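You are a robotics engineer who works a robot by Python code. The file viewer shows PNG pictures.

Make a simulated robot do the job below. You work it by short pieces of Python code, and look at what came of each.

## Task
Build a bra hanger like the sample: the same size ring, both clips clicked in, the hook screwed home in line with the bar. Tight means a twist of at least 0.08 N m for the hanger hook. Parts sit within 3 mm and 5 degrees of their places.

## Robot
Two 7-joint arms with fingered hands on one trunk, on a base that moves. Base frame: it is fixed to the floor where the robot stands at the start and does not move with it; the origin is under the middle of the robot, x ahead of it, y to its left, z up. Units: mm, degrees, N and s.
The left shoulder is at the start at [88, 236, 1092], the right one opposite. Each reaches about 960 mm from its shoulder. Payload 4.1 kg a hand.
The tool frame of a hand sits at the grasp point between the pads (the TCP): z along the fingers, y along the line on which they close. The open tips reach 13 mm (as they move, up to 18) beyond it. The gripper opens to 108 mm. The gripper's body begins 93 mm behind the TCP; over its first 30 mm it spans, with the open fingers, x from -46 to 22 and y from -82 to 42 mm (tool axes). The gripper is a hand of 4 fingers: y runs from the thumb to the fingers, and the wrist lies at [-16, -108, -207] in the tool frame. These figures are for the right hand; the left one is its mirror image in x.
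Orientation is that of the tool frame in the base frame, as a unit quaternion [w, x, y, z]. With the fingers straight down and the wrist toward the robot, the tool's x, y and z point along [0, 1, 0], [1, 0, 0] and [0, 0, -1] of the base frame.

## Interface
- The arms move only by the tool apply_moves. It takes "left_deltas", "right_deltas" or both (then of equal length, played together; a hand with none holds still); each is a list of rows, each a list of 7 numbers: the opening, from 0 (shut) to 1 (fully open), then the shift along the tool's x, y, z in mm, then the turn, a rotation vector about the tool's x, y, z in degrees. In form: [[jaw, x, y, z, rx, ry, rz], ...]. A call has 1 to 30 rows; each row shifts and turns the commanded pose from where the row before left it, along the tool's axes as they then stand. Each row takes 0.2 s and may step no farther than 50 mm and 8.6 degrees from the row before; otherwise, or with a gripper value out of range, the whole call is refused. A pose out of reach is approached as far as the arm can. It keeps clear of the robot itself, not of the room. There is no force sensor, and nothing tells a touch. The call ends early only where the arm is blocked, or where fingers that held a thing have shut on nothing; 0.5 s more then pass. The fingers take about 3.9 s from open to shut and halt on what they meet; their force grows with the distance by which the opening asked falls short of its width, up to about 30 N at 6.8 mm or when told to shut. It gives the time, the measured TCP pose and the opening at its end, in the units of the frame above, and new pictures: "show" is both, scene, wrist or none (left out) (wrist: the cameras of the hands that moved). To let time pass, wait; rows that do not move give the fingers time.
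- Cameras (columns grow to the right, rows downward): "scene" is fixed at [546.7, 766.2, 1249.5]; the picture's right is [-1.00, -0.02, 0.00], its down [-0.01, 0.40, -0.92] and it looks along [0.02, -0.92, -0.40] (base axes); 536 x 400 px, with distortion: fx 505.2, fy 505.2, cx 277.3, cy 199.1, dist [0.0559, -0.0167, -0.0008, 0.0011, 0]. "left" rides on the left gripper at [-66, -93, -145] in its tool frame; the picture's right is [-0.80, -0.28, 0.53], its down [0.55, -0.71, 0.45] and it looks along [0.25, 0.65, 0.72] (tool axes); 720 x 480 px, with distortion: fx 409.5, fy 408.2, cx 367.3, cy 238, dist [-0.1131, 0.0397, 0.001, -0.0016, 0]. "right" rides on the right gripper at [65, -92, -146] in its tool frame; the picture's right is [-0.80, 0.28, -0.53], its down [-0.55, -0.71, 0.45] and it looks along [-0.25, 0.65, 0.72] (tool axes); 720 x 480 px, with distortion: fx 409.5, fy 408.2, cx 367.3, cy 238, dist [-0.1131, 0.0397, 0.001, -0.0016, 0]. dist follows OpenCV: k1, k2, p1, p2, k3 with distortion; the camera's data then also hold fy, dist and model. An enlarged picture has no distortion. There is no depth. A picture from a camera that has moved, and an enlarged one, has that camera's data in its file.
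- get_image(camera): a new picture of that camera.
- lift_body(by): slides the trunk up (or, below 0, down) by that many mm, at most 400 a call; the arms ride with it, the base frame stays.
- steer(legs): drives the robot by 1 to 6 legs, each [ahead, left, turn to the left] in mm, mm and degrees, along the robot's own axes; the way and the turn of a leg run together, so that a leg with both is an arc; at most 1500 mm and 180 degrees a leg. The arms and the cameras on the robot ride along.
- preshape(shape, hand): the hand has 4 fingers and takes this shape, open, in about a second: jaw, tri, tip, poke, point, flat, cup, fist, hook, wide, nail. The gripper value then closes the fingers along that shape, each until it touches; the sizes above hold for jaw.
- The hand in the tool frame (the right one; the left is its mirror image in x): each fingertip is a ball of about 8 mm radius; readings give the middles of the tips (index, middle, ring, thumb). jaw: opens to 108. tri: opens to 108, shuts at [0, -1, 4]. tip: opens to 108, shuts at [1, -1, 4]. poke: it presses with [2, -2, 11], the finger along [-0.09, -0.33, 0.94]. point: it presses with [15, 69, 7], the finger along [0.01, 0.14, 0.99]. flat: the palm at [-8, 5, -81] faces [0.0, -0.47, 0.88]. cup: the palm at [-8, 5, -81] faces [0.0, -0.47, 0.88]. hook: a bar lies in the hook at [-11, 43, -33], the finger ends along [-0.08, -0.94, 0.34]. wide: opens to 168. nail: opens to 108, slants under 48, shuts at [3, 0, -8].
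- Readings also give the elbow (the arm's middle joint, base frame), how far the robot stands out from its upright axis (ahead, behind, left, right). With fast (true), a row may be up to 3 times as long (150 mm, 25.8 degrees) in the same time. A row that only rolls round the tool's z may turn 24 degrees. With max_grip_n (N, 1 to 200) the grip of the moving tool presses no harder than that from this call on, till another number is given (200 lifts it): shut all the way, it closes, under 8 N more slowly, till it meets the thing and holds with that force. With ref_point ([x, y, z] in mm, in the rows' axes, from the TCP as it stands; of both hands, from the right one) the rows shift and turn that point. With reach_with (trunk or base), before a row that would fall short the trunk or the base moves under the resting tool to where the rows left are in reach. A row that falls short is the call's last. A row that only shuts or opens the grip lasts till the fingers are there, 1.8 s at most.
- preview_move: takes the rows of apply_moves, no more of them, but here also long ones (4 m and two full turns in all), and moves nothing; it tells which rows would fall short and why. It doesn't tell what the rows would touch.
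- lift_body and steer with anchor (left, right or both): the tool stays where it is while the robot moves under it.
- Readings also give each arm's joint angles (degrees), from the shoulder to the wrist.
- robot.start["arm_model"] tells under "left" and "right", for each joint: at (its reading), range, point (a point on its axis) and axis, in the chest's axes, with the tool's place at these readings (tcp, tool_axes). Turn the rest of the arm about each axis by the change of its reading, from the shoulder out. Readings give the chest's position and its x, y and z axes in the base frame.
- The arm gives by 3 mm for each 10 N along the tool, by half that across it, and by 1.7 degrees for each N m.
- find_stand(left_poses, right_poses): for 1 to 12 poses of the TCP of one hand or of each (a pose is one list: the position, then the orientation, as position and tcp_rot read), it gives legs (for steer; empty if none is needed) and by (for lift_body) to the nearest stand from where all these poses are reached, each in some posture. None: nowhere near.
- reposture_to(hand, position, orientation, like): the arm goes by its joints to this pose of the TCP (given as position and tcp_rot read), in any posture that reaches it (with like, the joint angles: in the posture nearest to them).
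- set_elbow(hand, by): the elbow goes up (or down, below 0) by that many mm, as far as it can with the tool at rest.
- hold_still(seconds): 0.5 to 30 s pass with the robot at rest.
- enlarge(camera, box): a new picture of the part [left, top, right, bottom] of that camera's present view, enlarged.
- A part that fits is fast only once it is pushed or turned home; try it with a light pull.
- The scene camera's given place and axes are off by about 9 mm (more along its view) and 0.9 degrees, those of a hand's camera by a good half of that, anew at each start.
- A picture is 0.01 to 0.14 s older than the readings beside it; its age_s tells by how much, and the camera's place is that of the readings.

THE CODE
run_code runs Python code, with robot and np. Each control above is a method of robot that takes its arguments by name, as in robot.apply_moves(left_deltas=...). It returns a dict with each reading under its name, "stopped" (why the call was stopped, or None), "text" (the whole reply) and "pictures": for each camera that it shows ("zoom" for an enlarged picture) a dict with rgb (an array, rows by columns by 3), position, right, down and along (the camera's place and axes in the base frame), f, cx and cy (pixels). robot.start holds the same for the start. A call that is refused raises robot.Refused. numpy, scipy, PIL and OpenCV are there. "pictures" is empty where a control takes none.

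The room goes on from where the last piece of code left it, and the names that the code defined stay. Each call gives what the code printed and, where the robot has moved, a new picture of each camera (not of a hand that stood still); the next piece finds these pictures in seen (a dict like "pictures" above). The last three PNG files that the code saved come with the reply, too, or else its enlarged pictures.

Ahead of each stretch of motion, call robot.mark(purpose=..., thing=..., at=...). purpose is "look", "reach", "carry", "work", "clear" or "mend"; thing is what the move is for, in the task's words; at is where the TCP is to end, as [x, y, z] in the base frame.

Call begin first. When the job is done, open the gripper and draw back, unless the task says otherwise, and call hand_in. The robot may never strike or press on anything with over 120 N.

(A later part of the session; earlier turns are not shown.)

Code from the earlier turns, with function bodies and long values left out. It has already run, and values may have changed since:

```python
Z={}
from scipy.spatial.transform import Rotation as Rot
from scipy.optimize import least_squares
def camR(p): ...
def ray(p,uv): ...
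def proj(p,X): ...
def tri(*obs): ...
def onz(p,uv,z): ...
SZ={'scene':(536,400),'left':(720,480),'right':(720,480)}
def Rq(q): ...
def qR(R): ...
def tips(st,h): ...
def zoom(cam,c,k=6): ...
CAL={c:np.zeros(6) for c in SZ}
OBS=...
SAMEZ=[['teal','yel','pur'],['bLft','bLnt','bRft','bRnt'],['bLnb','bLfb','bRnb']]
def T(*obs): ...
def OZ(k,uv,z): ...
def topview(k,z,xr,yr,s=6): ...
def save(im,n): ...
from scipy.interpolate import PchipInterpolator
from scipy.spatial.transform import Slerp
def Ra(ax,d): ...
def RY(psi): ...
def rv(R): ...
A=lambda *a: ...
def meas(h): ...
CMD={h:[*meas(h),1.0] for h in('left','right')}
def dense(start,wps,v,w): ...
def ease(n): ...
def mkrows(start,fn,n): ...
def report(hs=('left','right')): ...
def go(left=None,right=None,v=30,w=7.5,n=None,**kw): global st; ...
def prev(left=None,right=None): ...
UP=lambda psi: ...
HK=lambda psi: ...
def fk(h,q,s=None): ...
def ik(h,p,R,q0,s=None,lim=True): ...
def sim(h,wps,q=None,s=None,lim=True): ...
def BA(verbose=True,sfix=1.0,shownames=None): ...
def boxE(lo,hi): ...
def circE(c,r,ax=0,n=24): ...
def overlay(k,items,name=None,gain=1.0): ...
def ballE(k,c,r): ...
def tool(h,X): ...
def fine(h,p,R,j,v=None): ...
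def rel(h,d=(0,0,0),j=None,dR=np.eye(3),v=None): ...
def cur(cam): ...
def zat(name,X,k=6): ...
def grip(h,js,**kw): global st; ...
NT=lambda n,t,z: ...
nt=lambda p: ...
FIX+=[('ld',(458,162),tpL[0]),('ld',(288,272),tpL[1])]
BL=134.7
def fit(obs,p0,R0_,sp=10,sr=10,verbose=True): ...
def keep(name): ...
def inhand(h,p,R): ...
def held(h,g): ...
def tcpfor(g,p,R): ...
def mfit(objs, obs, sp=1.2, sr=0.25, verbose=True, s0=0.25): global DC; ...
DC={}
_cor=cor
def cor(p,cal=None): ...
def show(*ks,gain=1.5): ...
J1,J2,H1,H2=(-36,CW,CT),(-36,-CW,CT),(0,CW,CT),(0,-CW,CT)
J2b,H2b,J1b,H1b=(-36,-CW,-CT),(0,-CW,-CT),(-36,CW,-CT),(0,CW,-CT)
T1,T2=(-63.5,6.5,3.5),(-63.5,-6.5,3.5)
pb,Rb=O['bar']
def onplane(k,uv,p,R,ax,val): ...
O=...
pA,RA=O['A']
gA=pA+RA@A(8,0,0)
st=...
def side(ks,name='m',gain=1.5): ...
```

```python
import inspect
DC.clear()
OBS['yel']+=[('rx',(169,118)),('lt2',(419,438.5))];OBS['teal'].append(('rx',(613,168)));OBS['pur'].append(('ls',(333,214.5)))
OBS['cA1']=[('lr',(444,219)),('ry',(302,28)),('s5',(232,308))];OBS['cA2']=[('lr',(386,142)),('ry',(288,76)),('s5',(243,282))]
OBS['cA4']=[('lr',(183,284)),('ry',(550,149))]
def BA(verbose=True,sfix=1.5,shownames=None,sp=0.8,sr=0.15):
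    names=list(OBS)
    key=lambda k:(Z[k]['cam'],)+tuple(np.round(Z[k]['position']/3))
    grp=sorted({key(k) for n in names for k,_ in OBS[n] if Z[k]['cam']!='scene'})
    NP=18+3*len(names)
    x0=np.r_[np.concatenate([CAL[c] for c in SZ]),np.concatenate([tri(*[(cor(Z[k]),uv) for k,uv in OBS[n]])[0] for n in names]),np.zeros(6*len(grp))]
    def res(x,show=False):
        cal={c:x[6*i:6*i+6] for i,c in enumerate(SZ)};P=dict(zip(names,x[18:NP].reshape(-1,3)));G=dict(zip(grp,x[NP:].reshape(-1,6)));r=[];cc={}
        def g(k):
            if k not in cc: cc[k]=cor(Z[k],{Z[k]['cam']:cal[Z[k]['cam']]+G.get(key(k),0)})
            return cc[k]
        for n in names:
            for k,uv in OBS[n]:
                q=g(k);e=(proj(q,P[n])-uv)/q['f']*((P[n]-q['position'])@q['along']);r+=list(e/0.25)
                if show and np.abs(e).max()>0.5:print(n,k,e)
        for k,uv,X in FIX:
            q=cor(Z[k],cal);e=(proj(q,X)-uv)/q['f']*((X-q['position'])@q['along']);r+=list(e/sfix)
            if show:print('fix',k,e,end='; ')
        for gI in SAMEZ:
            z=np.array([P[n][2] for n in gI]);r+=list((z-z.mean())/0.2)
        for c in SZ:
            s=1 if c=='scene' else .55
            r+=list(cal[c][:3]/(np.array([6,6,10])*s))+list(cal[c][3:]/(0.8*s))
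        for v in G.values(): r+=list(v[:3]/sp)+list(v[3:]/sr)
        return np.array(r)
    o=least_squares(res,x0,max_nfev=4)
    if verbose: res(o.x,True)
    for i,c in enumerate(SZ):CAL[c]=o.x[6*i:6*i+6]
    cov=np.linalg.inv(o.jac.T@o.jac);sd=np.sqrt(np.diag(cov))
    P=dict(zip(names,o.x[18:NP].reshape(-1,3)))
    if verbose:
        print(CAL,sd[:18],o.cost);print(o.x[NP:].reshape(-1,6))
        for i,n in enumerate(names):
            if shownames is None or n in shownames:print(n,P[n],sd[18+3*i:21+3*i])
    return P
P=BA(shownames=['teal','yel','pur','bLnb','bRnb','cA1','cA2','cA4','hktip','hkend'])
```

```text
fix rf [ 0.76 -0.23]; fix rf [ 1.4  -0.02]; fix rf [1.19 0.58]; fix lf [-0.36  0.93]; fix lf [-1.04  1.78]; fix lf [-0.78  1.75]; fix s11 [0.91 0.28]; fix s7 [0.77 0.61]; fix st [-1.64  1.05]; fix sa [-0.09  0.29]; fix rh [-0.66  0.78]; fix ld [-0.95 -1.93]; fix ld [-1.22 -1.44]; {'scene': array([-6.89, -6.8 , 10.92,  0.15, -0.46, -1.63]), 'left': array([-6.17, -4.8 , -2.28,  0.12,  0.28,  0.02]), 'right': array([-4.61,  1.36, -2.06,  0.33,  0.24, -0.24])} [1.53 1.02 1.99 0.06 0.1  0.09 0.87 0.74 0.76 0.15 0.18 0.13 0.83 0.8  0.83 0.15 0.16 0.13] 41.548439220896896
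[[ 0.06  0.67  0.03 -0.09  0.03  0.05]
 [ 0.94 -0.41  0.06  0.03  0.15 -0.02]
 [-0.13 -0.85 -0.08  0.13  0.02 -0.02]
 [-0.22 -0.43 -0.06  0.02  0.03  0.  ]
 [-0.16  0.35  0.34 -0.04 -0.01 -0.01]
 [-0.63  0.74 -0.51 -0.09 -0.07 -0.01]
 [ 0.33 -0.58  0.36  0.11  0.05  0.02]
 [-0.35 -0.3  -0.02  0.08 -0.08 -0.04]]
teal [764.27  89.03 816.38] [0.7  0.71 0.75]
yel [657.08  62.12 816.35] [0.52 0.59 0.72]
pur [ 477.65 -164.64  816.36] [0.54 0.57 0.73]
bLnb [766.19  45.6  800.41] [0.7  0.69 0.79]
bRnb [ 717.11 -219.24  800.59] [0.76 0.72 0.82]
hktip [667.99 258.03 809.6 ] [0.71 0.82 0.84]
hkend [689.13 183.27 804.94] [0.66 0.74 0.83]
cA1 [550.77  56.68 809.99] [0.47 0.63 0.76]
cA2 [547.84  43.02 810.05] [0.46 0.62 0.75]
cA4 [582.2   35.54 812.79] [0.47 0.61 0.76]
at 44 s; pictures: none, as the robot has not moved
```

```python
ZT=800.3
ob=[('bar','rw',(405,377),(-26,-BL,9)),('bar','rw',(354,419),(-26,-BL,-9)),('bar','rw',(544,0),(0,-BL,9),(0,0,9)),('bar','rw',(596,320),(0,-BL,9),(0,0,9)),('bar','rx',(221,214),(-26,BL,9)),('bar','rx',(364,264),(0,BL,9)),('bar','lt2',(62,327),(-26,BL,9)),('bar','lt2',(176,335),(-26,BL,-9)),
(None,'rx',(169,118),P['yel']),(None,'lt2',(419,438.5),P['yel']),(None,'rx',(613,168),P['teal']),(None,'ls',(333,214.5),P['pur']),
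('clip','rw',(299,117),J1),('clip','rw',(305,223),J2),('clip','rw',(66,117),T1),('clip','rw',(65,226),T2),('clip','rw',(295,246),J2b),
('A','lr',(444,219),J1),('A','lr',(386,142),J2),('A','lr',(183,284),H2),('A','lr',(229,361),H1),('A','lr',(551,28),T2),('A','lr',(615,97),T1),('A','ry',(302,28),J1),('A','ry',(288,76),J2),('A','ry',(550,149),H2),('A','s5',(232,308),J1),('A','s5',(243,282),J2)]
Rb=Ra('z',-12);pb[2]=809.3
O=mfit({'bar':(pb,Rb,A(10,10,.3),A(.2,.2,10)),'clip':(pb+Rb@A(0,-108,0),Rb,A(10,10,.3),A(.5,.5,10)),'A':(pA,RA,A(10,10,.5),A(.3,.5,10))},ob)
pb,Rb=O['bar'];pc,Rc=O['clip'];pA,RA=O['A'];print('joint in bar',(pc+Rc@A(-36,0,0)-pb)@Rb,rv(Rb.T@Rc))
yaw=lambda R:np.degrees(np.arctan2(R[1,0],R[0,0]))
ix=pb+Rb@A(21,-114.7,0.7);th=pb+Rb@A(-34,-125,0.7);m=(ix+th)/2;print(m)
R=RY(yaw(Rb)+8.6);tc=m-R@A(-0.7,-0.3,3.7);print(tc)
o=prev(right=[(tc+A(0,0,26),R,.5),(tc,R,.5)])
```

```text
bar p [ 666.19 -101.4   809.64] nt [673.59  19.   809.64] ypr [-11.45  -0.17   0.88] sd [0.42 0.24 0.25 0.12 0.19 0.15]
clip p [ 644.26 -207.25  809.72] nt [670.89 -89.07 809.72] ypr [-10.89  -0.28  -0.24] sd [0.63 0.48 0.29 0.48 0.48 0.48]
A p [587.41  43.14 808.69] nt [570.31 147.18 808.69] ypr [-11.27  -4.48  -0.05] sd [0.19 0.27 0.28 0.28 0.32 0.25]
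left [-3.45 17.59 12.33  3.14  1.73 -2.04]
right [ 9.77 -5.09  2.77 -0.09 -0.51 -1.08]
scene [-1.37  0.21  0.   -0.01 -0.07  0.01]
res [ 0.08 -0.29  0.1  -1.24 -0.31  0.55  4.8  -0.73  4.65 -0.4   4.07 -2.84  4.38 -1.26 -3.43  0.4  -5.02  3.24 -1.66  1.18 -0.68 -0.78 -0.29  0.24 -0.14 -0.04
  0.8   0.32  0.79 -0.01 -1.3  -0.36  0.17 -0.25 -0.34 -0.04 -2.57  1.45 -1.8   2.02  0.6  -0.26  0.98 -0.49 -1.48  0.15 -1.53  0.15 -0.7   0.37 -0.08 -0.06
 -0.27  0.11]
joint in bar [ -36.48 -108.44    1.69] [-1.12 -0.11  0.55]
[ 636.04 -217.57  808.47]
[ 636.37 -216.89  812.17]
every row is in reach
right fingertips at the last pose, as now bent (base frame): [[670.0, -219.0, 809.0], [632.0, -226.0, 864.0], [628.0, -244.0, 873.0], [601.0, -218.0, 810.0]]
at 44 s; pictures: scene
```

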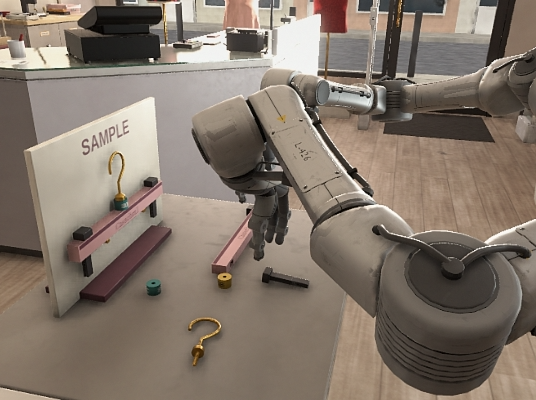

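```python
DC.clear()
ob[6]=('bar','lt2',(62,327),(0,BL,9));ob[7]=('bar','lt2',(176,335),(0,BL,-9))
Rb=Ra('z',-12);pb=A(656,-103,809.3);RA=Ra('z',-12.6)@Ra('y',-3.8)
O=mfit({'bar':(pb,Rb,A(10,10,.3),A(.2,.2,10)),'clip':(pb+Rb@A(0,-108,0),Rb,A(10,10,.3),A(.5,.5,10)),'A':(A(584,43,808.4),RA,A(10,10,.5),A(.3,.5,10))},ob)
pb,Rb=O['bar'];pc,Rc=O['clip'];pA,RA=O['A'];print('joint in bar',(pc+Rc@A(-36,0,0)-pb)@Rb,rv(Rb.T@Rc))
ix=pb+Rb@A(21,-114.7,0.7);th=pb+Rb@A(-34,-125,0.7);m=(ix+th)/2
R=RY(yaw(Rb)+8.6);tc=m-R@A(-0.7,-0.3,3.7);print(tc)
```

```text
bar p [ 655.54 -103.91  809.19] nt [663.57  14.63 809.19] ypr [-12.05  -0.01   0.03] sd [0.4  0.26 0.25 0.12 0.19 0.15]
clip p [ 634.42 -209.6   809.47] nt [661.63 -93.13 809.47] ypr [-11.87  -0.31  -0.17] sd [0.62 0.5  0.29 0.48 0.48 0.49]
A p [584.32  41.95 808.68] nt [567.48 145.45 808.68] ypr [-12.54  -4.07  -0.05] sd [0.19 0.27 0.28 0.28 0.33 0.25]
left [ 1.18 -0.56 -0.14  0.    0.1   0.06]
right [ 0.34  0.52  0.97  0.26 -0.03  0.13]
scene [ 0.18 -0.   -0.   -0.    0.01 -0.  ]
res [-0.    0.06 -0.19 -0.1  -0.11 -0.14 -0.08 -0.14 -0.06  0.16  0.11 -0.02 -0.24  0.01  0.02 -0.03  0.11 -0.09  0.07 -0.08 -0.02  0.03 -0.02  0.02  0.21 -0.01
  0.34  0.13  0.36  0.06 -0.95 -0.14  0.01 -0.52  0.25 -0.16 -0.14  0.09 -0.07  0.34  0.2   0.26 -0.15  0.04 -0.19  0.02 -0.33 -0.2   0.6   0.3  -0.02 -0.11
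  0.07  0.11]
joint in bar [ -34.6  -107.88    0.15] [-0.19 -0.3   0.17]
[ 624.51 -219.08  813.52]
at 44 s; pictures: none, as the robot has not moved
```

```python
robot.mark(purpose='work',thing='clip',at=[float(x) for x in tc])
tc2=tc+A(-0.3,0.2,0.2)
go(right=[(tc2+A(0,0,24),R,.5),(tc2,R,.5,10)],w=8)
Z['rz']=zoom('right',(365,325),3.2);show('rz')
```

```text
right at [ 623.2 -218.7  814.2] err [-1.01  0.18  0.48] rot err [-0.08 -0.08 -0.04] w 53.3 tips [[0.3, 34.1, 4.0], [-8.9, -4.0, -51.2], [-27.0, -7.0, -59.8], [-2.8, -35.1, 2.8]] q [41.8, 51.6, -45.9, 124.1, 32.9, -90.0, 68.7]
t 46.7 stopped None
at 47 s; pictures: scene, right, o_rz.png
```

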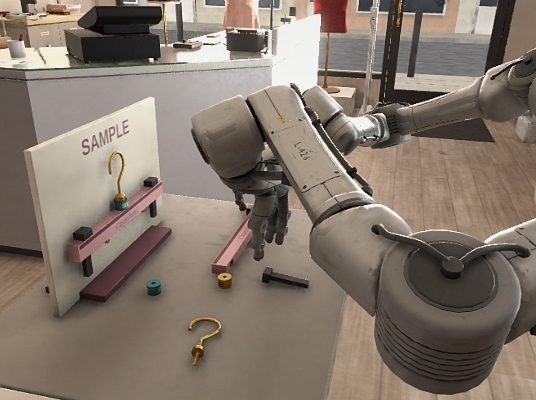

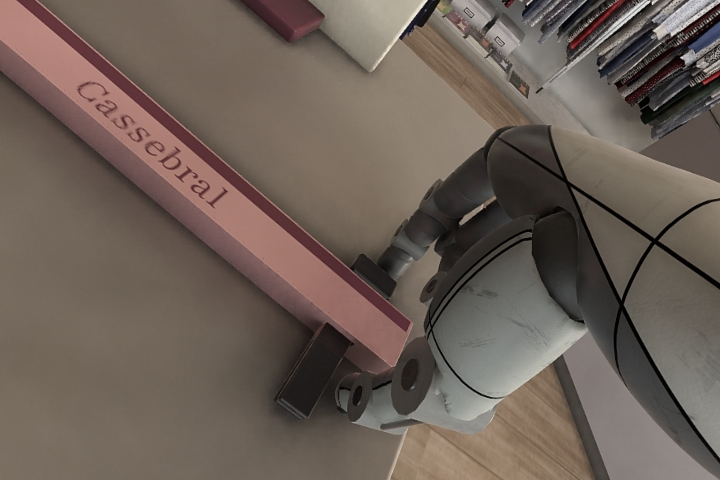

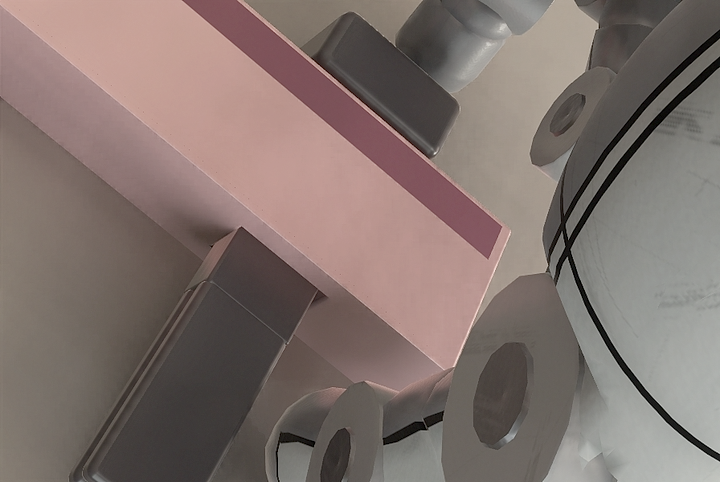

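```python
print((tips(st,'right')-pb)@Rb)
grip('right',[0.40,0.0,0.0])
Z['rA']=zoom('right',(365,325),3.2);show('rA')
```

```text
[[  26.01 -113.64    1.12]
 [ -10.38 -128.32   56.29]
 [ -10.66 -146.65   64.92]
 [ -41.96 -127.01    2.24]]
right at [ 623.2 -218.9  814.3] err [-1.01 -0.02  0.58] rot err [ 0.    0.   -0.04] w 32.1 tips [[-0.1, 23.8, 4.2], [-8.5, -2.7, -63.0], [-27.1, -4.0, -70.4], [-1.0, -24.2, 2.3]] q [41.8, 51.7, -45.9, 124.1, 32.9, -89.9, 68.7]
t 53.0 stopped None
at 53 s; pictures: scene, right, o_rA.png
```

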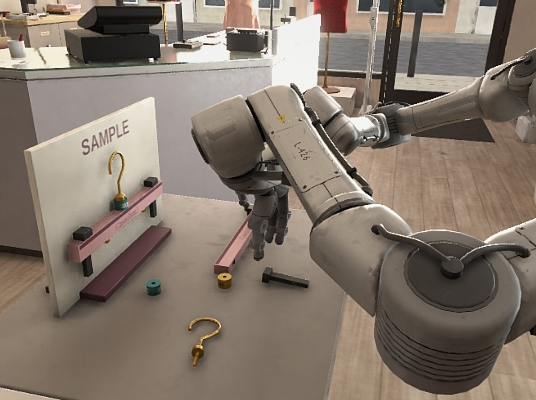

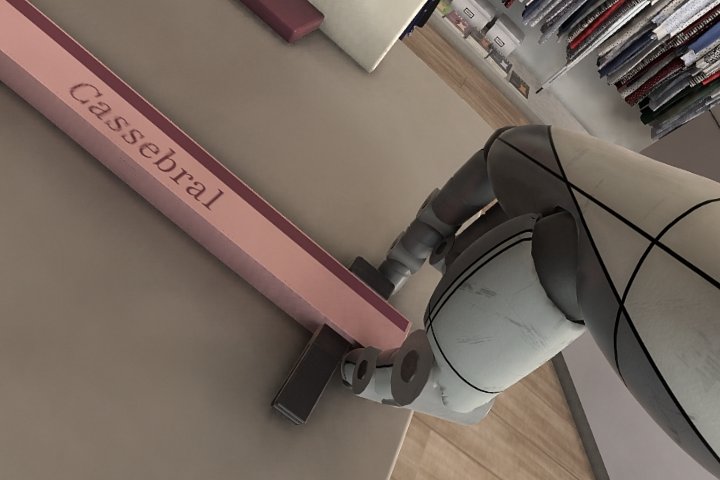

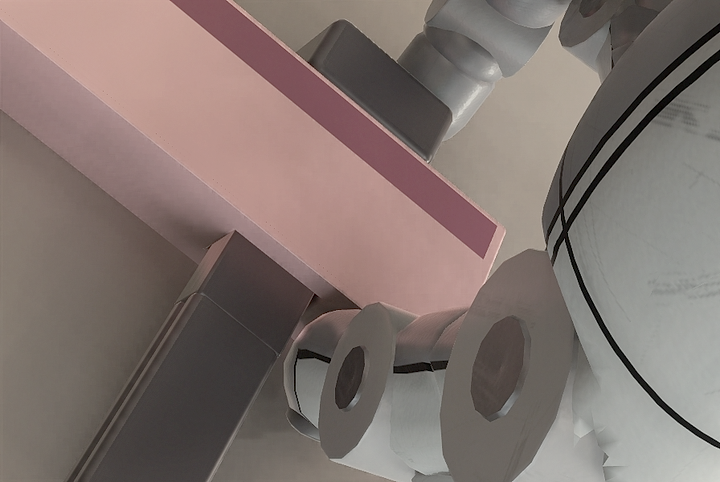

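```python
Z['rB']=zoom('right',(345,325),6);Z['sn']=zoom('scene',(228,262),6);Z['lu']=zoom('left',(350,450),6);keep('rC')
show('rB','sn','lu',gain=1.6)
```

```text
at 56 s; pictures: o_rB.png, o_sn.png, o_lu.png
```

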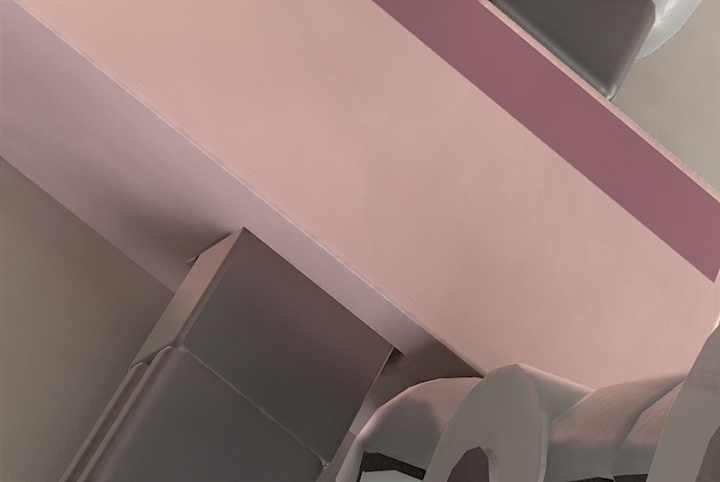

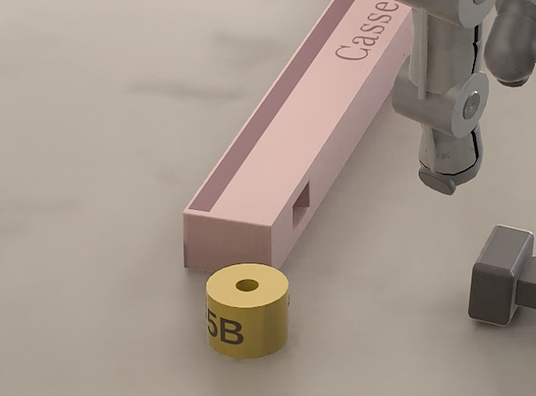

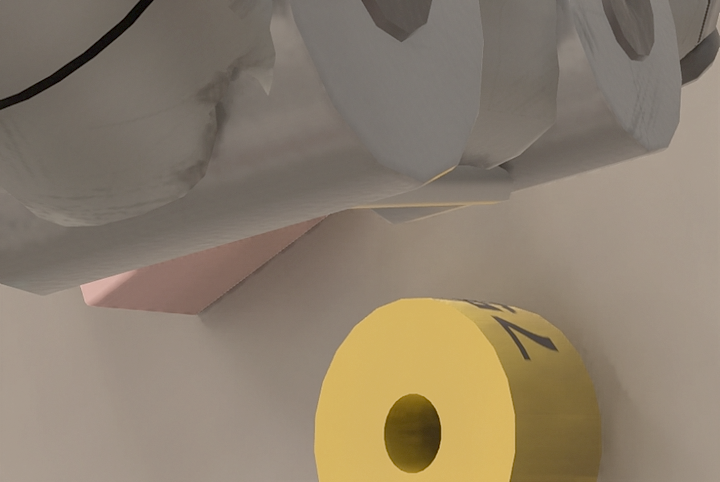

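```python
ob=[('bar','rA',(506,228),(0,-BL,9)),('bar','rB',(17,0),(-26,-BL,9),(-26,0,9)),('bar','rB',(430,335),(-26,-BL,9),(-26,0,9)),('bar','rB',(488,0),(0,-BL,9),(0,0,9)),('bar','rB',(0,155),(-26,-BL,-9),(-26,0,-9)),
('bar','sn',(182,211),(0,BL,9)),('bar','sn',(271,226),(-26,BL,9)),('bar','sn',(185,268),(0,BL,-9)),('bar','lu',(86,306),(0,BL,9)),('bar','lu',(200,315),(0,BL,-9)),
(None,'sn',(246.5,285),P['yel']),(None,'lu',(412.5,433),P['yel']),
('clip','rB',(176,346),J1),('clip','rB',(329,465),J2),('clip','rB',(129,367),J1b),('clip','rB',(244,227),J1,H1),('clip','rB',(394,346),J2,H2)]
O=mfit({'bar':(pb,Rb,A(10,10,.5),A(.3,2,10)),'clip':(pb+Rb@A(0,-108,0),Rb,A(10,10,.5),A(1,2,10))},ob)
pb,Rb=O['bar'];pc,Rc=O['clip'];print('joint in bar',(pc+Rc@A(-36,0,0)-pb)@Rb,rv(Rb.T@Rc))
print([onplane('rB',uv,pb,Rb,2,3.9) for uv in[(176,346),(329,465),(244,227),(394,346)]])
```

```text
bar p [ 653.06 -102.6   809.27] nt [660.89  15.48 809.27] ypr [-11.32   0.09   0.12] sd [0.8  0.48 0.41 0.18 0.45 0.34]
clip p [ 632.7  -208.77  809.17] nt [659.78 -92.62 809.17] ypr [-11.27  -1.48   0.32] sd [1.34 0.85 0.49 0.92 1.47 1.14]
left [ 0.24  0.37 -0.08 -0.07 -0.01  0.03]
right [-0.55  0.22 -0.29 -0.05 -0.11 -0.05]
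scene [ 0.11 -0.04  0.02  0.    0.   -0.  ]
res [-0.04  0.03  0.   -0.06 -0.13  0.16  0.13  0.32  0.07 -0.22 -0.21 -0.05  0.21 -0.04 -0.25  0.02  0.04 -0.05  0.05  0.04  0.03 -0.19 -0.   -0.08 -0.1   0.22
 -0.2   0.11]
joint in bar [ -35.12 -108.13   -0.86] [ 0.2  -1.57  0.05]
[array([ -35.86, -101.21,    3.9 ]), array([ -35.75, -114.68,    3.9 ]), array([ -25.57, -100.98,    3.9 ]), array([ -25.46, -114.84,    3.9 ])]
at 56 s; pictures: none, as the robot has not moved
```

```python
st=robot.preshape(shape='tip',hand='left');CMD['left'][2]=1.0
gA=pA+RA@A(8,0,0);RAh=RY(yaw(RA)-90)
ix=pb+Rb@A(8,-86.5,0.5);th=pb+Rb@A(-72,-106.5,0.5);m=(ix+th)/2
R=RY(yaw(Rb)+11.3);tc=m-R@A(-1.5,-0.3,3.4);tc[2]=813.0;print(tc)
robot.mark(purpose='work',thing='clip',at=[float(x) for x in tc])
s=CMD['right'][0];mid=s+Rb@A(((tc-s)@Rb)[0]+1.5,0,0)
go(right=[rel('right',j=0.5),(mid,CMD['right'][1],0.88),(tc+Rb@A(1.5,0,0),R,0.88,10),(tc,R,0.68)],left=[fine('left',A(gA[0],gA[1],842),RAh,0.38)])
Z['rD']=zoom('right',(385,320),2.6);Z['lv']=zoom('left',(440,310),2.8);show('rD','lv')
print((tips(st,'right')-pb)@Rb)
```

```text
[ 603.05 -189.44  813.  ]
left at [593.5  39.  840.8] err [-1.15 -0.42  0.9 ] rot err [ 0.23 -0.14 -0.18] w 41.5 tips [[-0.4, 28.5, 3.6], [9.5, -3.5, -51.1], [26.6, -7.5, -60.1], [1.6, -27.8, 3.1]] q [63.7, 41.8, -50.9, 103.0, 98.5, -74.0, -35.6]
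right at [ 603.2 -188.8  814. ] err [0.15 0.64 1.  ] rot err [-0.16  0.   -0.06] w 74.4 tips [[0.2, 43.6, 4.3], [-9.8, -4.3, -50.9], [-27.7, -8.0, -60.0], [-5.1, -45.2, 3.4]] q [42.6, 50.0, -48.2, 127.3, 32.3, -91.6, 69.6]
t 64.0 stopped None
[[  10.75  -85.63    0.63]
 [ -34.41 -104.5    55.82]
 [ -34.57 -122.74   65.01]
 [ -75.32 -108.13    1.45]]
at 64 s; pictures: scene, right, left, o_rD.png, o_lv.png
```

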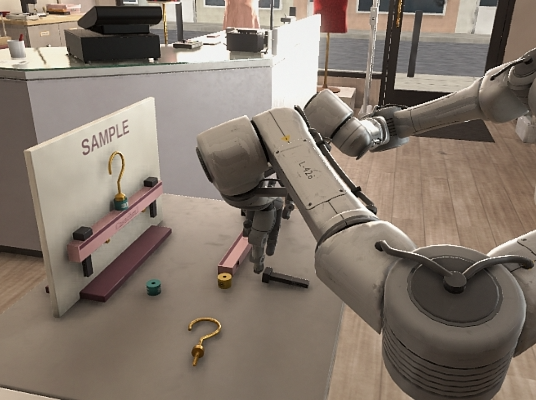

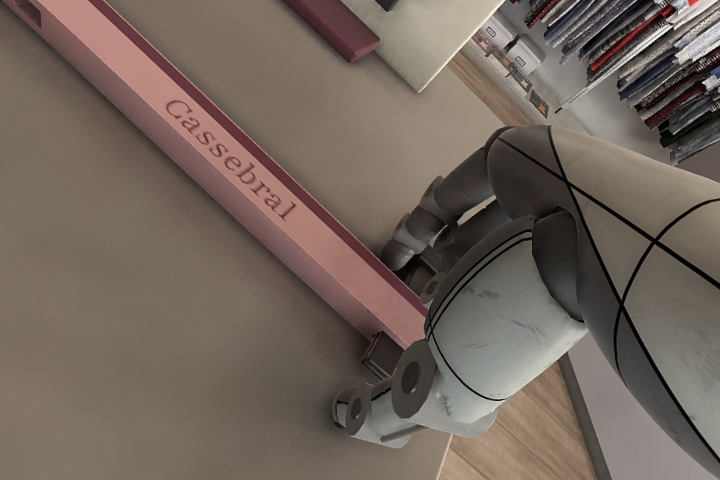

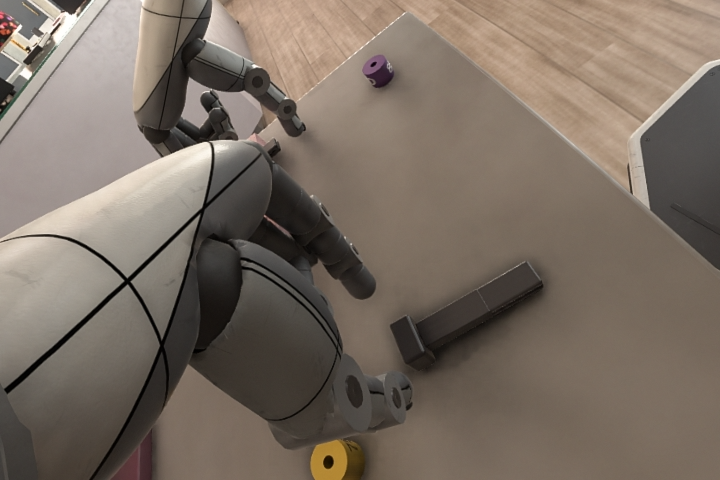

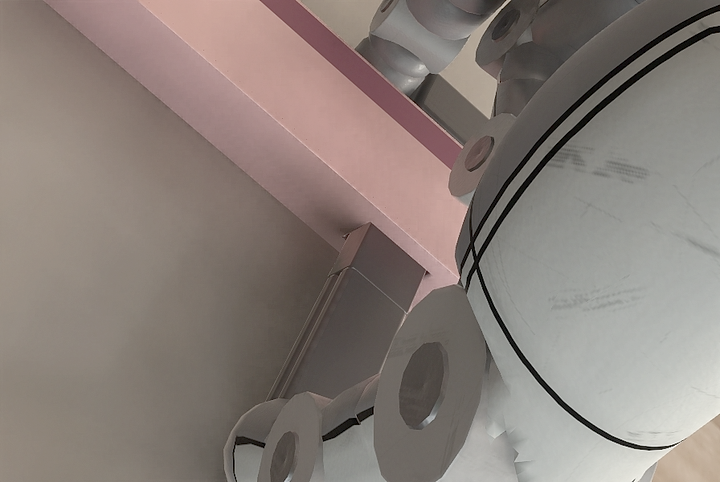

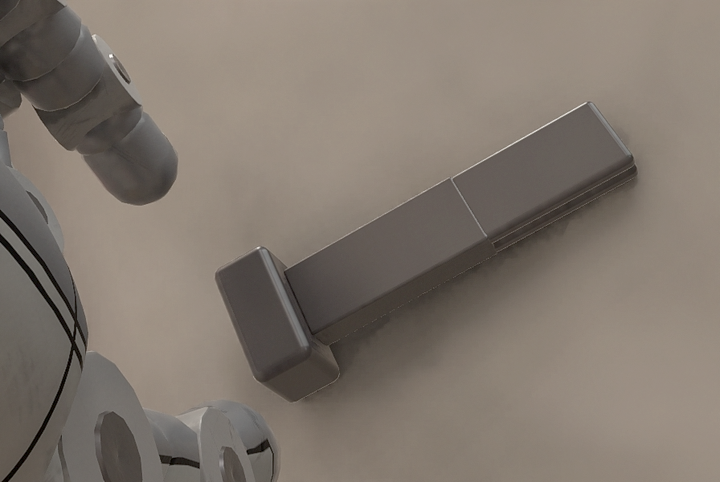

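```python
grip('right',[0.5],max_grip_n=4)
Z['rE']=zoom('right',(385,320),2.6);Z['lw']=zoom('left',(275,135),6);show('rE','lw')
```

```text
right at [ 603.2 -188.7  814. ] err [0.15 0.74 1.  ] rot err [-0.16  0.   -0.06] w 54.4 tips [[-0.1, 35.2, 4.8], [-9.8, -4.3, -50.9], [-27.7, -8.0, -60.0], [-3.2, -34.2, 3.1]] q [42.6, 50.0, -48.2, 127.3, 32.3, -91.6, 69.6]
t 66.0 stopped None
at 66 s; pictures: scene, right, o_rE.png, o_lw.png
```

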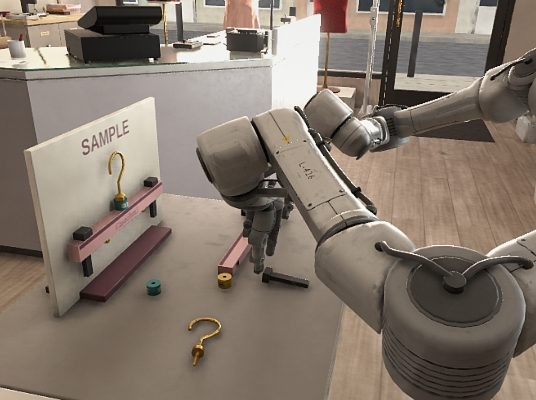

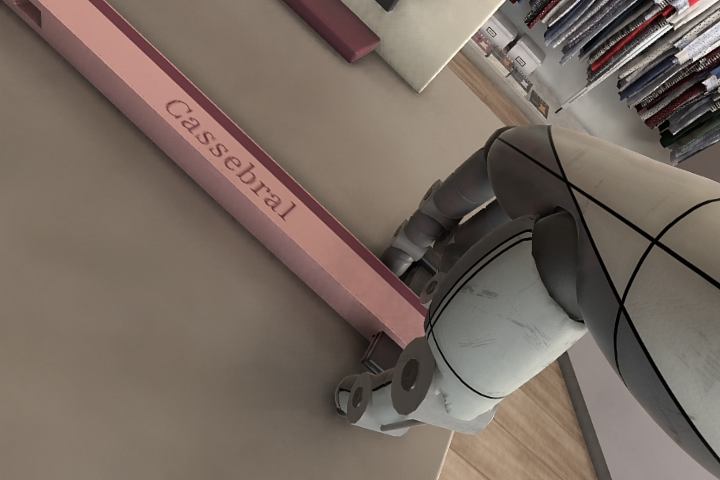

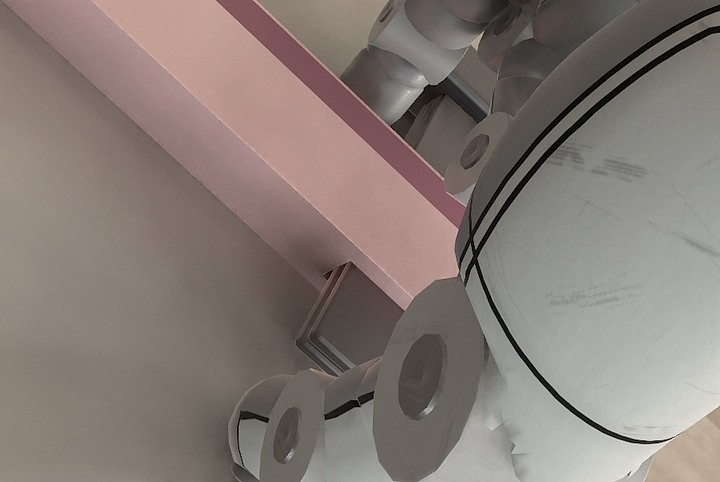

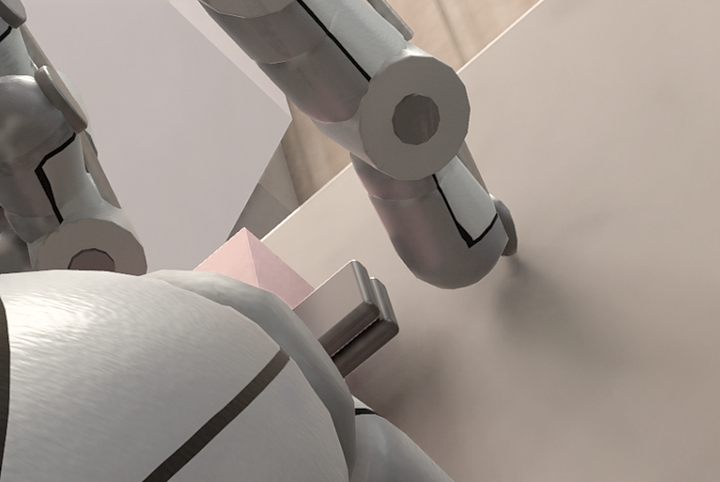

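```python
Z['so']=zoom('scene',(228,262),6);Z['rF']=zoom('right',(60,40),6);show('so','rF')
def dense(start,wps,v,w):
    pts=[start]+[list(x) for x in wps]
    d=[max(np.linalg.norm(np.array(b[0])-a[0])/(b[3] if len(b)>3 else v),np.linalg.norm(rv(a[1].T@b[1]))/w,(a[2]-b[2])/0.034,(b[2]-a[2])/0.05,1e-3) for a,b in zip(pts,pts[1:])]
    s=np.r_[0,np.cumsum(d)]
    f=PchipInterpolator(s,np.array([p[0] for p in pts]));sl=Slerp(s,Rot.from_matrix([p[1] for p in pts]));js=[p[2] for p in pts]
    return s[-1],lambda u:(f(u*s[-1]),sl(min(u*s[-1],s[-1])).as_matrix(),float(np.interp(u*s[-1],s,js)))
```

```text
at 66 s; pictures: o_so.png, o_rF.png
```

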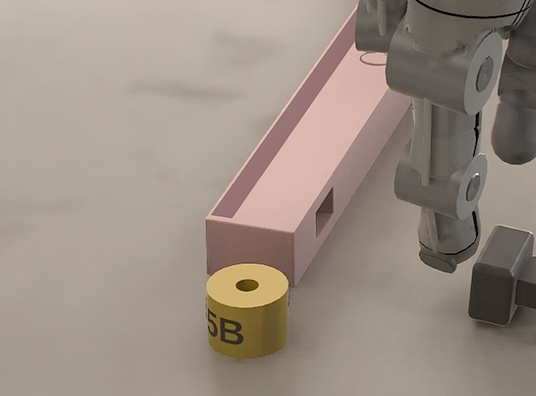

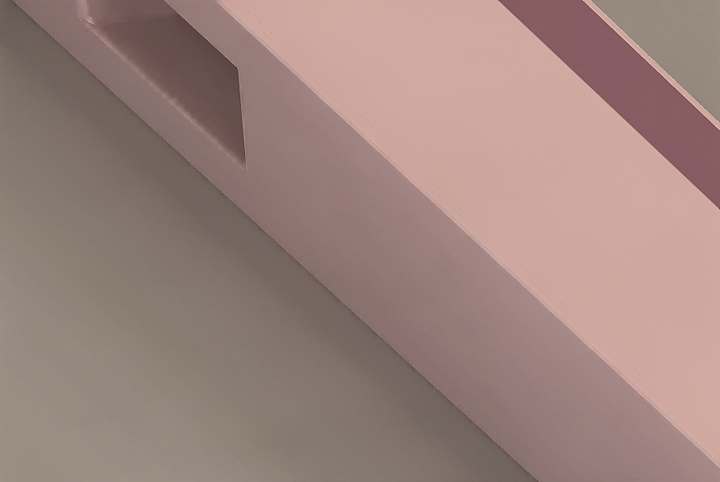

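```python
ob=[('bar','rE',(258,0),(0,-BL,9),(0,0,9)),('bar','rE',(95,0),(-26,-BL,9),(-26,0,9)),('bar','rE',(412,297),(-26,-BL,9),(-26,0,9)),('bar','rE',(315,287),(-26,-BL,-9),(-26,0,-9)),('bar','rE',(322,273),(-26,-100.3,-4.6)),
('bar','rF',(247,169),(-26,100.3,-4.6)),('bar','rF',(238,68),(-26,100.3,4.6)),('bar','rF',(590,0),(0,-BL,9),(0,0,9)),('bar','lw',(245,227),(-26,-BL,9)),
('bar','so',(205,218),(0,BL,9)),('bar','so',(293,233),(-26,BL,9)),('bar','so',(295,289),(-26,BL,-9)),(None,'so',(246.5,285),P['yel']),
('clip','rE',(306,340),T1),('clip','lw',(375,305),T1),('clip','lw',(355,259),T2),
('A','lv',(488,239),J1),('A','lv',(451,178),J2),('A','lv',(284,272),H2),('A','lv',(313,334),H1),('A','lv',(589,100),T2),('A','lv',(634,156),T1),('A','s5',(232,308),J1),('A','s5',(243,282),J2)]
O=mfit({'bar':(pb,Ra('z',-11.3),A(10,10,.3),A(.2,.2,10)),'clip':(pb+Rb@A(15,-108,0),Ra('z',-11.3),A(10,10,.5),A(.5,.5,1)),'A':(pA,RA,.3,.3)},ob)
pb,Rb=O['bar'];pc,Rc=O['clip'];print('clip in bar',(pc-pb)@Rb);print((tips(st,'right')-pb)@Rb)
```

```text
bar p [ 644.75 -100.32  809.23] nt [652.31  16.24 809.23] ypr [-12.08  -0.02  -0.11] sd [0.55 0.79 0.27 0.15 0.18 0.23]
clip p [ 643.79 -208.06  808.92] nt [670.57 -89.94 808.92] ypr [-9.95 -0.11 -0.44] sd [0.99 1.29 0.43 0.48 0.42 0.83]
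A p [584.45  41.9  808.64] nt [567.61 145.43 808.64] ypr [-12.32  -3.93  -0.09] sd [0.21 0.28 0.24 0.29 0.27 0.23]
left [ 0.92 -0.31 -0.17  0.03  0.14 -0.03]
left [ 0.34 -0.08 -1.04  0.02  0.09  0.17]
right [ 0.68  0.02 -0.9   0.06 -0.07  0.2 ]
scene [ 0.12 -0.08  0.    0.    0.01 -0.  ]
res [-0.    0.37 -0.02  0.02 -0.14  0.26 -0.01  0.11 -0.03 -0.11 -0.2  -0.43  0.13 -0.04  0.2   0.15 -0.09 -0.18 -0.13  0.02  0.01  0.33 -0.38 -0.12 -0.24  0.59
  0.09  0.2  -0.3   0.21 -0.32 -0.11  0.01 -0.24  0.24  0.19  0.15 -0.24  0.21  0.02 -0.11  0.05  0.1 ]
clip in bar [  21.6  -105.55   -0.53]
[[  12.31  -87.91   -0.21]
 [ -24.32 -105.57   55.5 ]
 [ -24.22 -123.84   64.61]
 [ -54.93 -105.37    1.49]]
at 66 s; pictures: none, as the robot has not moved
```

```python
def truepose(k):
    h=Z[k]['cam'];a=_cor(Z[k],CAL);b=cor(Z[k]);D=camR(b)@camR(a).T;m,M=meas(h)
    return b['position']+D@(m-a['position']),D@M
def vfine(k,p,R,j,v=None):
    h=Z[k]['cam'];m,M=truepose(k);o=[CMD[h][0]+np.array(p)-m,R@M.T@CMD[h][1],j]
    return o+[v] if v else o
print(truepose('lv')[0],meas('left')[0],truepose('rE')[0],meas('right')[0])
ix=pb+Rb@A(21,-114.7,0.7);th=pb+Rb@A(-34,-125,0.7);m=(ix+th)/2
R=RY(yaw(Rb)+8.6);tc=m-R@A(-0.7,-0.3,3.7);print(tc)
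robot.mark(purpose='mend',thing='clip',at=[float(x) for x in tc])
e=vfine('rE',tc,R,0.9,10);s=CMD['right'][0];mid=s+Rb@A(((e[0]-s)@Rb)[0],1.5,0)
gA=pA+RA@A(8,0,0);RAh=RY(yaw(RA)-90)
go(right=[(mid,CMD['right'][1],0.9),e,(e[0],e[1],0.44)],left=[vfine('lv',A(gA[0],gA[1],813.3),RAh,0.38)])
Z['rG']=zoom('right',(365,325),3.2);Z['lx']=zoom('left',(430,290),2.8);show('rG','lx')
```

```text
[593.34  40.26 841.94] [593.9  39.4 841.4] [ 602.84 -188.66  814.86] [ 603.2 -188.7  814. ]
[ 613.67 -215.47  813.87]
left at [593.7  38.1 814.6] err [ 0.28 -1.27  3.34] rot err [0.33 0.15 0.26] w 42.2 tips [[-0.4, 28.5, 3.6], [9.5, -3.5, -51.1], [26.6, -7.5, -60.1], [1.6, -27.8, 3.1]] q [61.4, 41.0, -52.1, 102.4, 96.2, -72.2, -36.4]
right at [ 611.6 -216.2  813.3] err [-2.28  0.06  1.29] rot err [ 0.03 -0.06  0.25] w 47.2 tips [[-0.6, 30.9, 3.8], [-8.8, -3.9, -50.9], [-27.7, -8.0, -60.0], [-3.1, -31.6, 2.4]] q [41.2, 52.1, -46.0, 126.0, 32.9, -90.5, 69.4]
t 71.9 stopped None
at 72 s; pictures: scene, right, left, o_rG.png, o_lx.png
```

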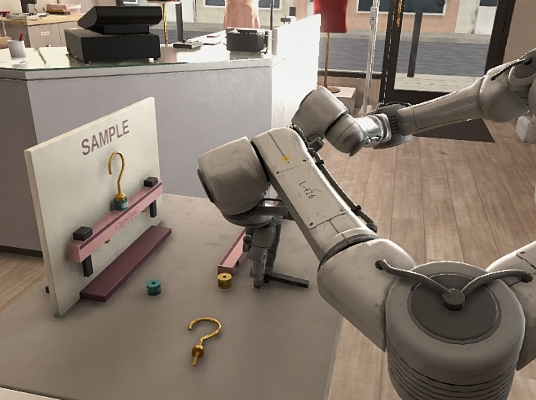

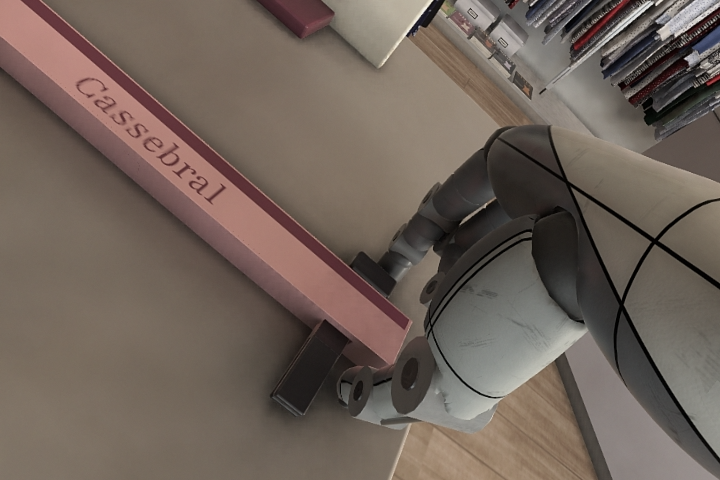

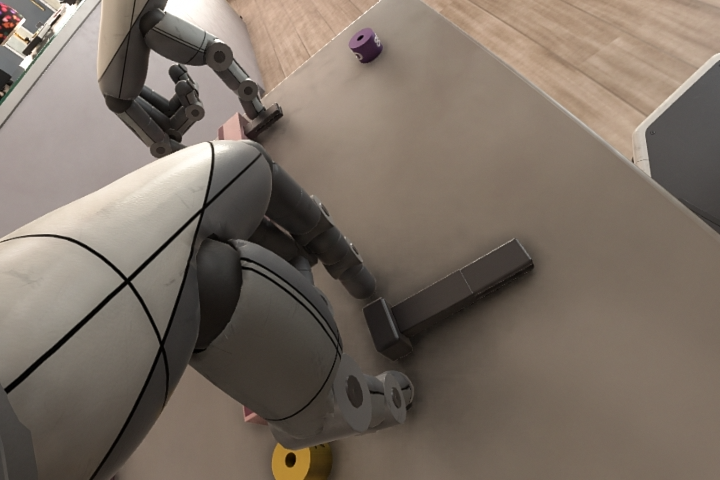

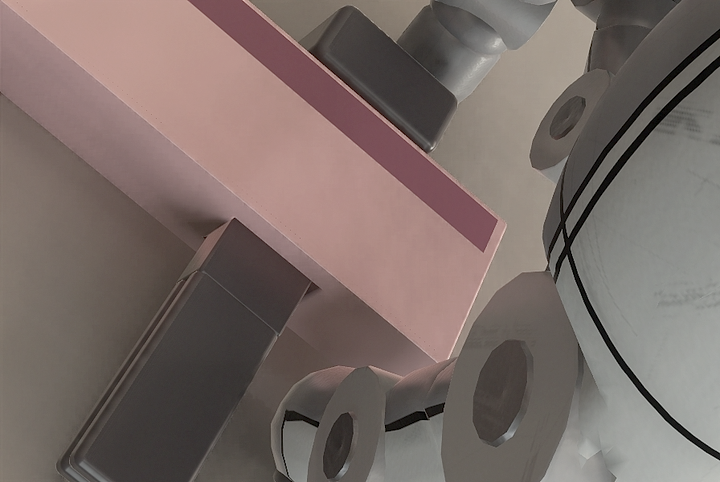

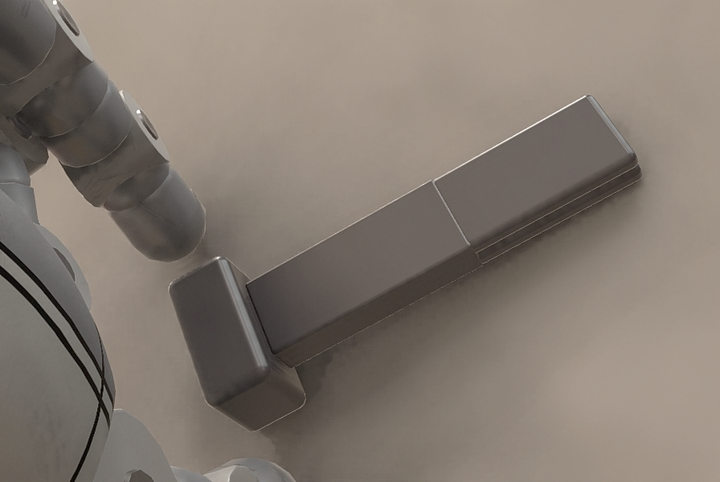

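```python
ob=[('A','lx',(471,246),J1),('A','lx',(432,181),J2),('A','lx',(246,284),H2),('A','lx',(274,353),H1),('A','lx',(588,94),T2),('A','lx',(638,155),T1)]
O=mfit({'A':(pA,RA,.2,.2)},ob);m,M=truepose('lx');print((m-pA)@RA,m)
st=robot.apply_moves(right_deltas=[[0.40,0,0,0,0,0,0],[0,0,0,0,0,0,0]],left_deltas=[[0.24,0,0,0,0,0,0],[0,0,0,0,0,0,0]],max_grip_n=200);CMD['right'][2]=0;CMD['left'][2]=0;report()
Z['rH']=zoom('right',(365,325),3.2);Z['ly']=zoom('left',(430,310),2.8);show('rH','ly')
```

```text
A p [584.34  41.92 808.69] nt [567.51 145.43 808.69] ypr [-12.49  -4.03  -0.05] sd [0.2  0.2  0.2  0.2  0.19 0.18]
left [ 1.28  0.14 -0.65 -0.02  0.19  0.06]
res [ 0.17 -0.1   0.34 -0.39 -0.06  0.11 -0.19  0.17  0.26  0.08 -0.46  0.14]
[ 8.81 -0.63  4.72] [592.43  39.5  814.02]
left at [593.8  38.1 814.6] err [ 0.38 -1.27  3.34] rot err [0.33 0.15 0.26] w 21.5 tips [[-1.1, 16.3, 2.9], [8.9, -2.3, -63.4], [26.9, -4.7, -71.0], [-0.1, -17.4, 2.0]] q [61.4, 41.0, -52.1, 102.4, 96.2, -72.2, -36.4]
right at [ 611.7 -216.2  813.1] err [-2.18  0.06  1.09] rot err [ 0.03 -0.06  0.25] w 31.1 tips [[1.8, 24.8, 4.5], [-9.7, -2.8, -62.0], [-27.0, -4.1, -70.9], [-0.4, -23.6, 3.2]] q [41.1, 52.1, -46.0, 126.0, 32.9, -90.5, 69.4]
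t 78.6 stopped None
at 79 s; pictures: scene, right, left, o_rH.png, o_ly.png
```

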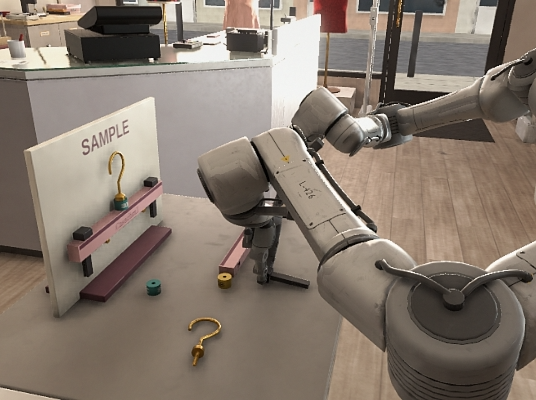

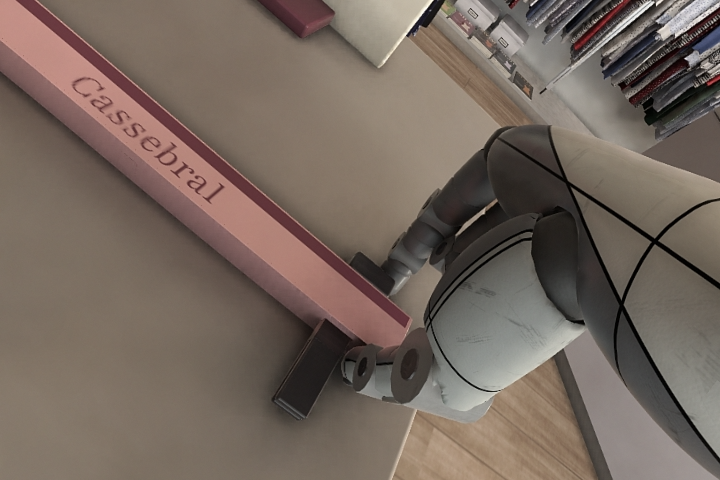

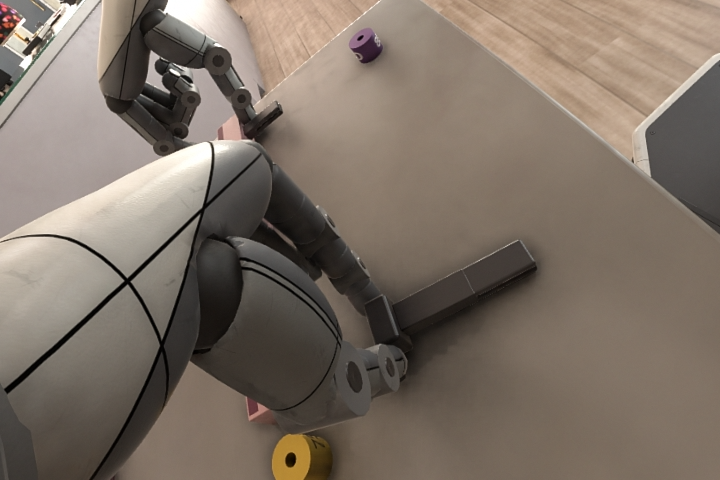

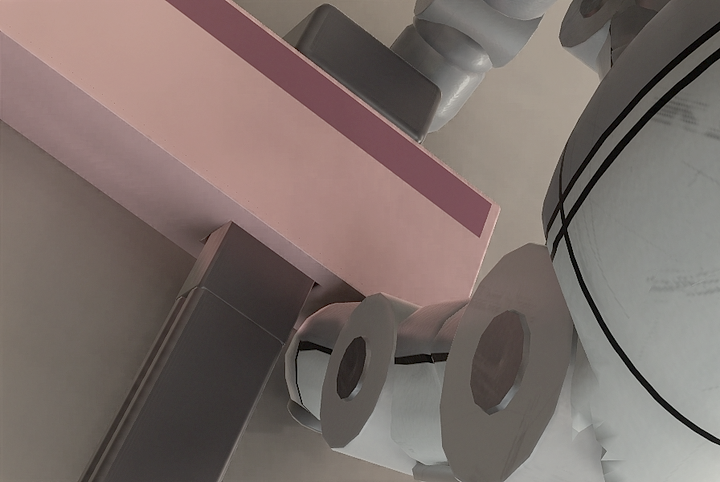

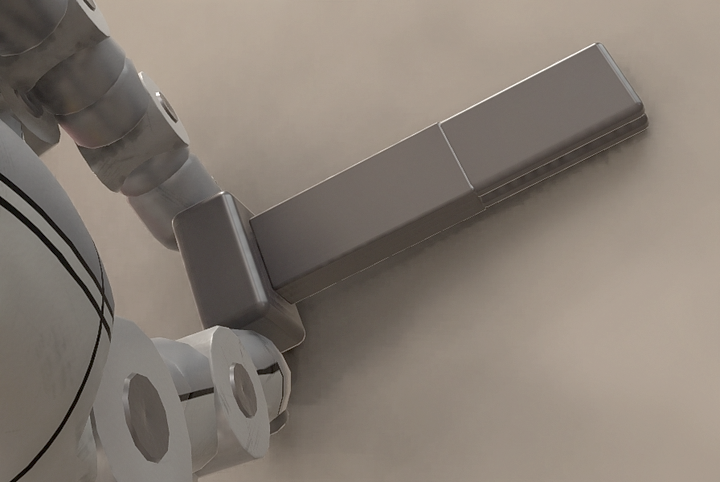

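```python
Z['sp']=zoom('scene',(228,262),6);Z['rI']=zoom('right',(365,325),3.2);Z['lz']=zoom('left',(255,120),6);show('sp','rI','lz')
```

```text
at 82 s; pictures: o_sp.png, o_rI.png, o_lz.png
```

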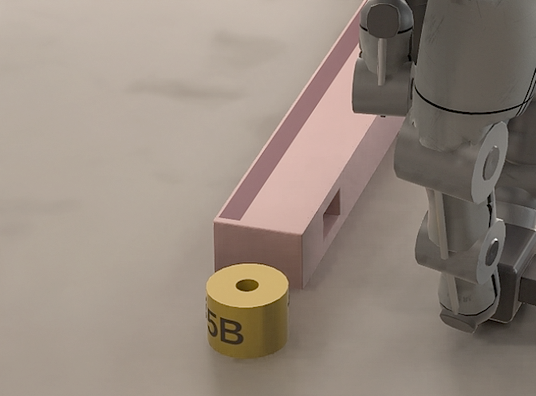

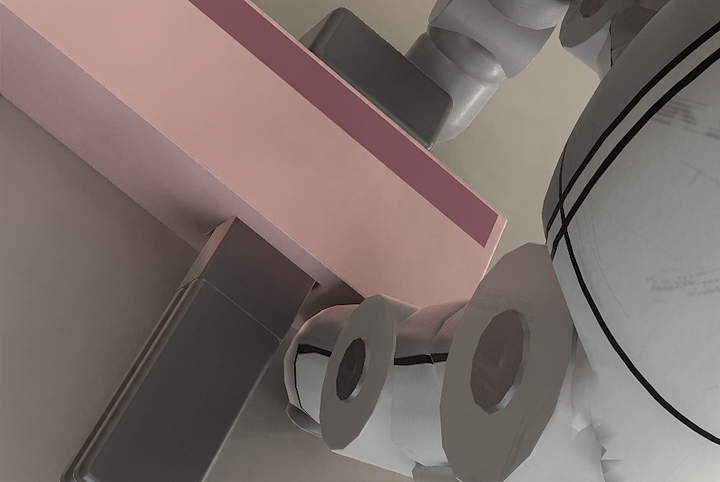

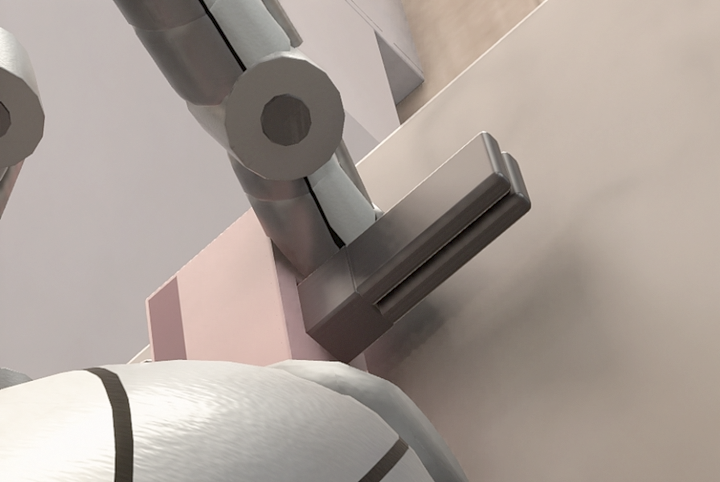

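```python
Rb=Ra('z',-11.5)
robot.mark(purpose='work',thing='clip',at=[593,-186,813.5])
go(right=[rel('right',j=0.48)],n=1,max_grip_n=3) if False else grip('right',[0.5],max_grip_n=3)
Z['sq']=zoom('scene',(228,262),6);Z['rJ']=zoom('right',(365,325),3.2);show('sq','rJ')
print(st['left_width'],st['left_fingertips'])
```

```text
right at [ 611.7 -216.2  813. ] err [-2.18  0.06  0.99] rot err [ 0.03 -0.06  0.25] w 58.8 tips [[0.5, 36.0, 4.0], [-9.0, -4.5, -50.8], [-27.3, -6.4, -59.2], [-2.4, -36.4, 2.9]] q [41.2, 52.1, -46.0, 125.9, 32.9, -90.5, 69.4]
t 83.7 stopped None
21.2 [[-1.3, 17.7, 3.1], [8.9, -2.3, -63.4], [26.9, -4.7, -71.0], [-0.5, -16.5, 2.1]]
at 84 s; pictures: scene, right, o_sq.png, o_rJ.png
```

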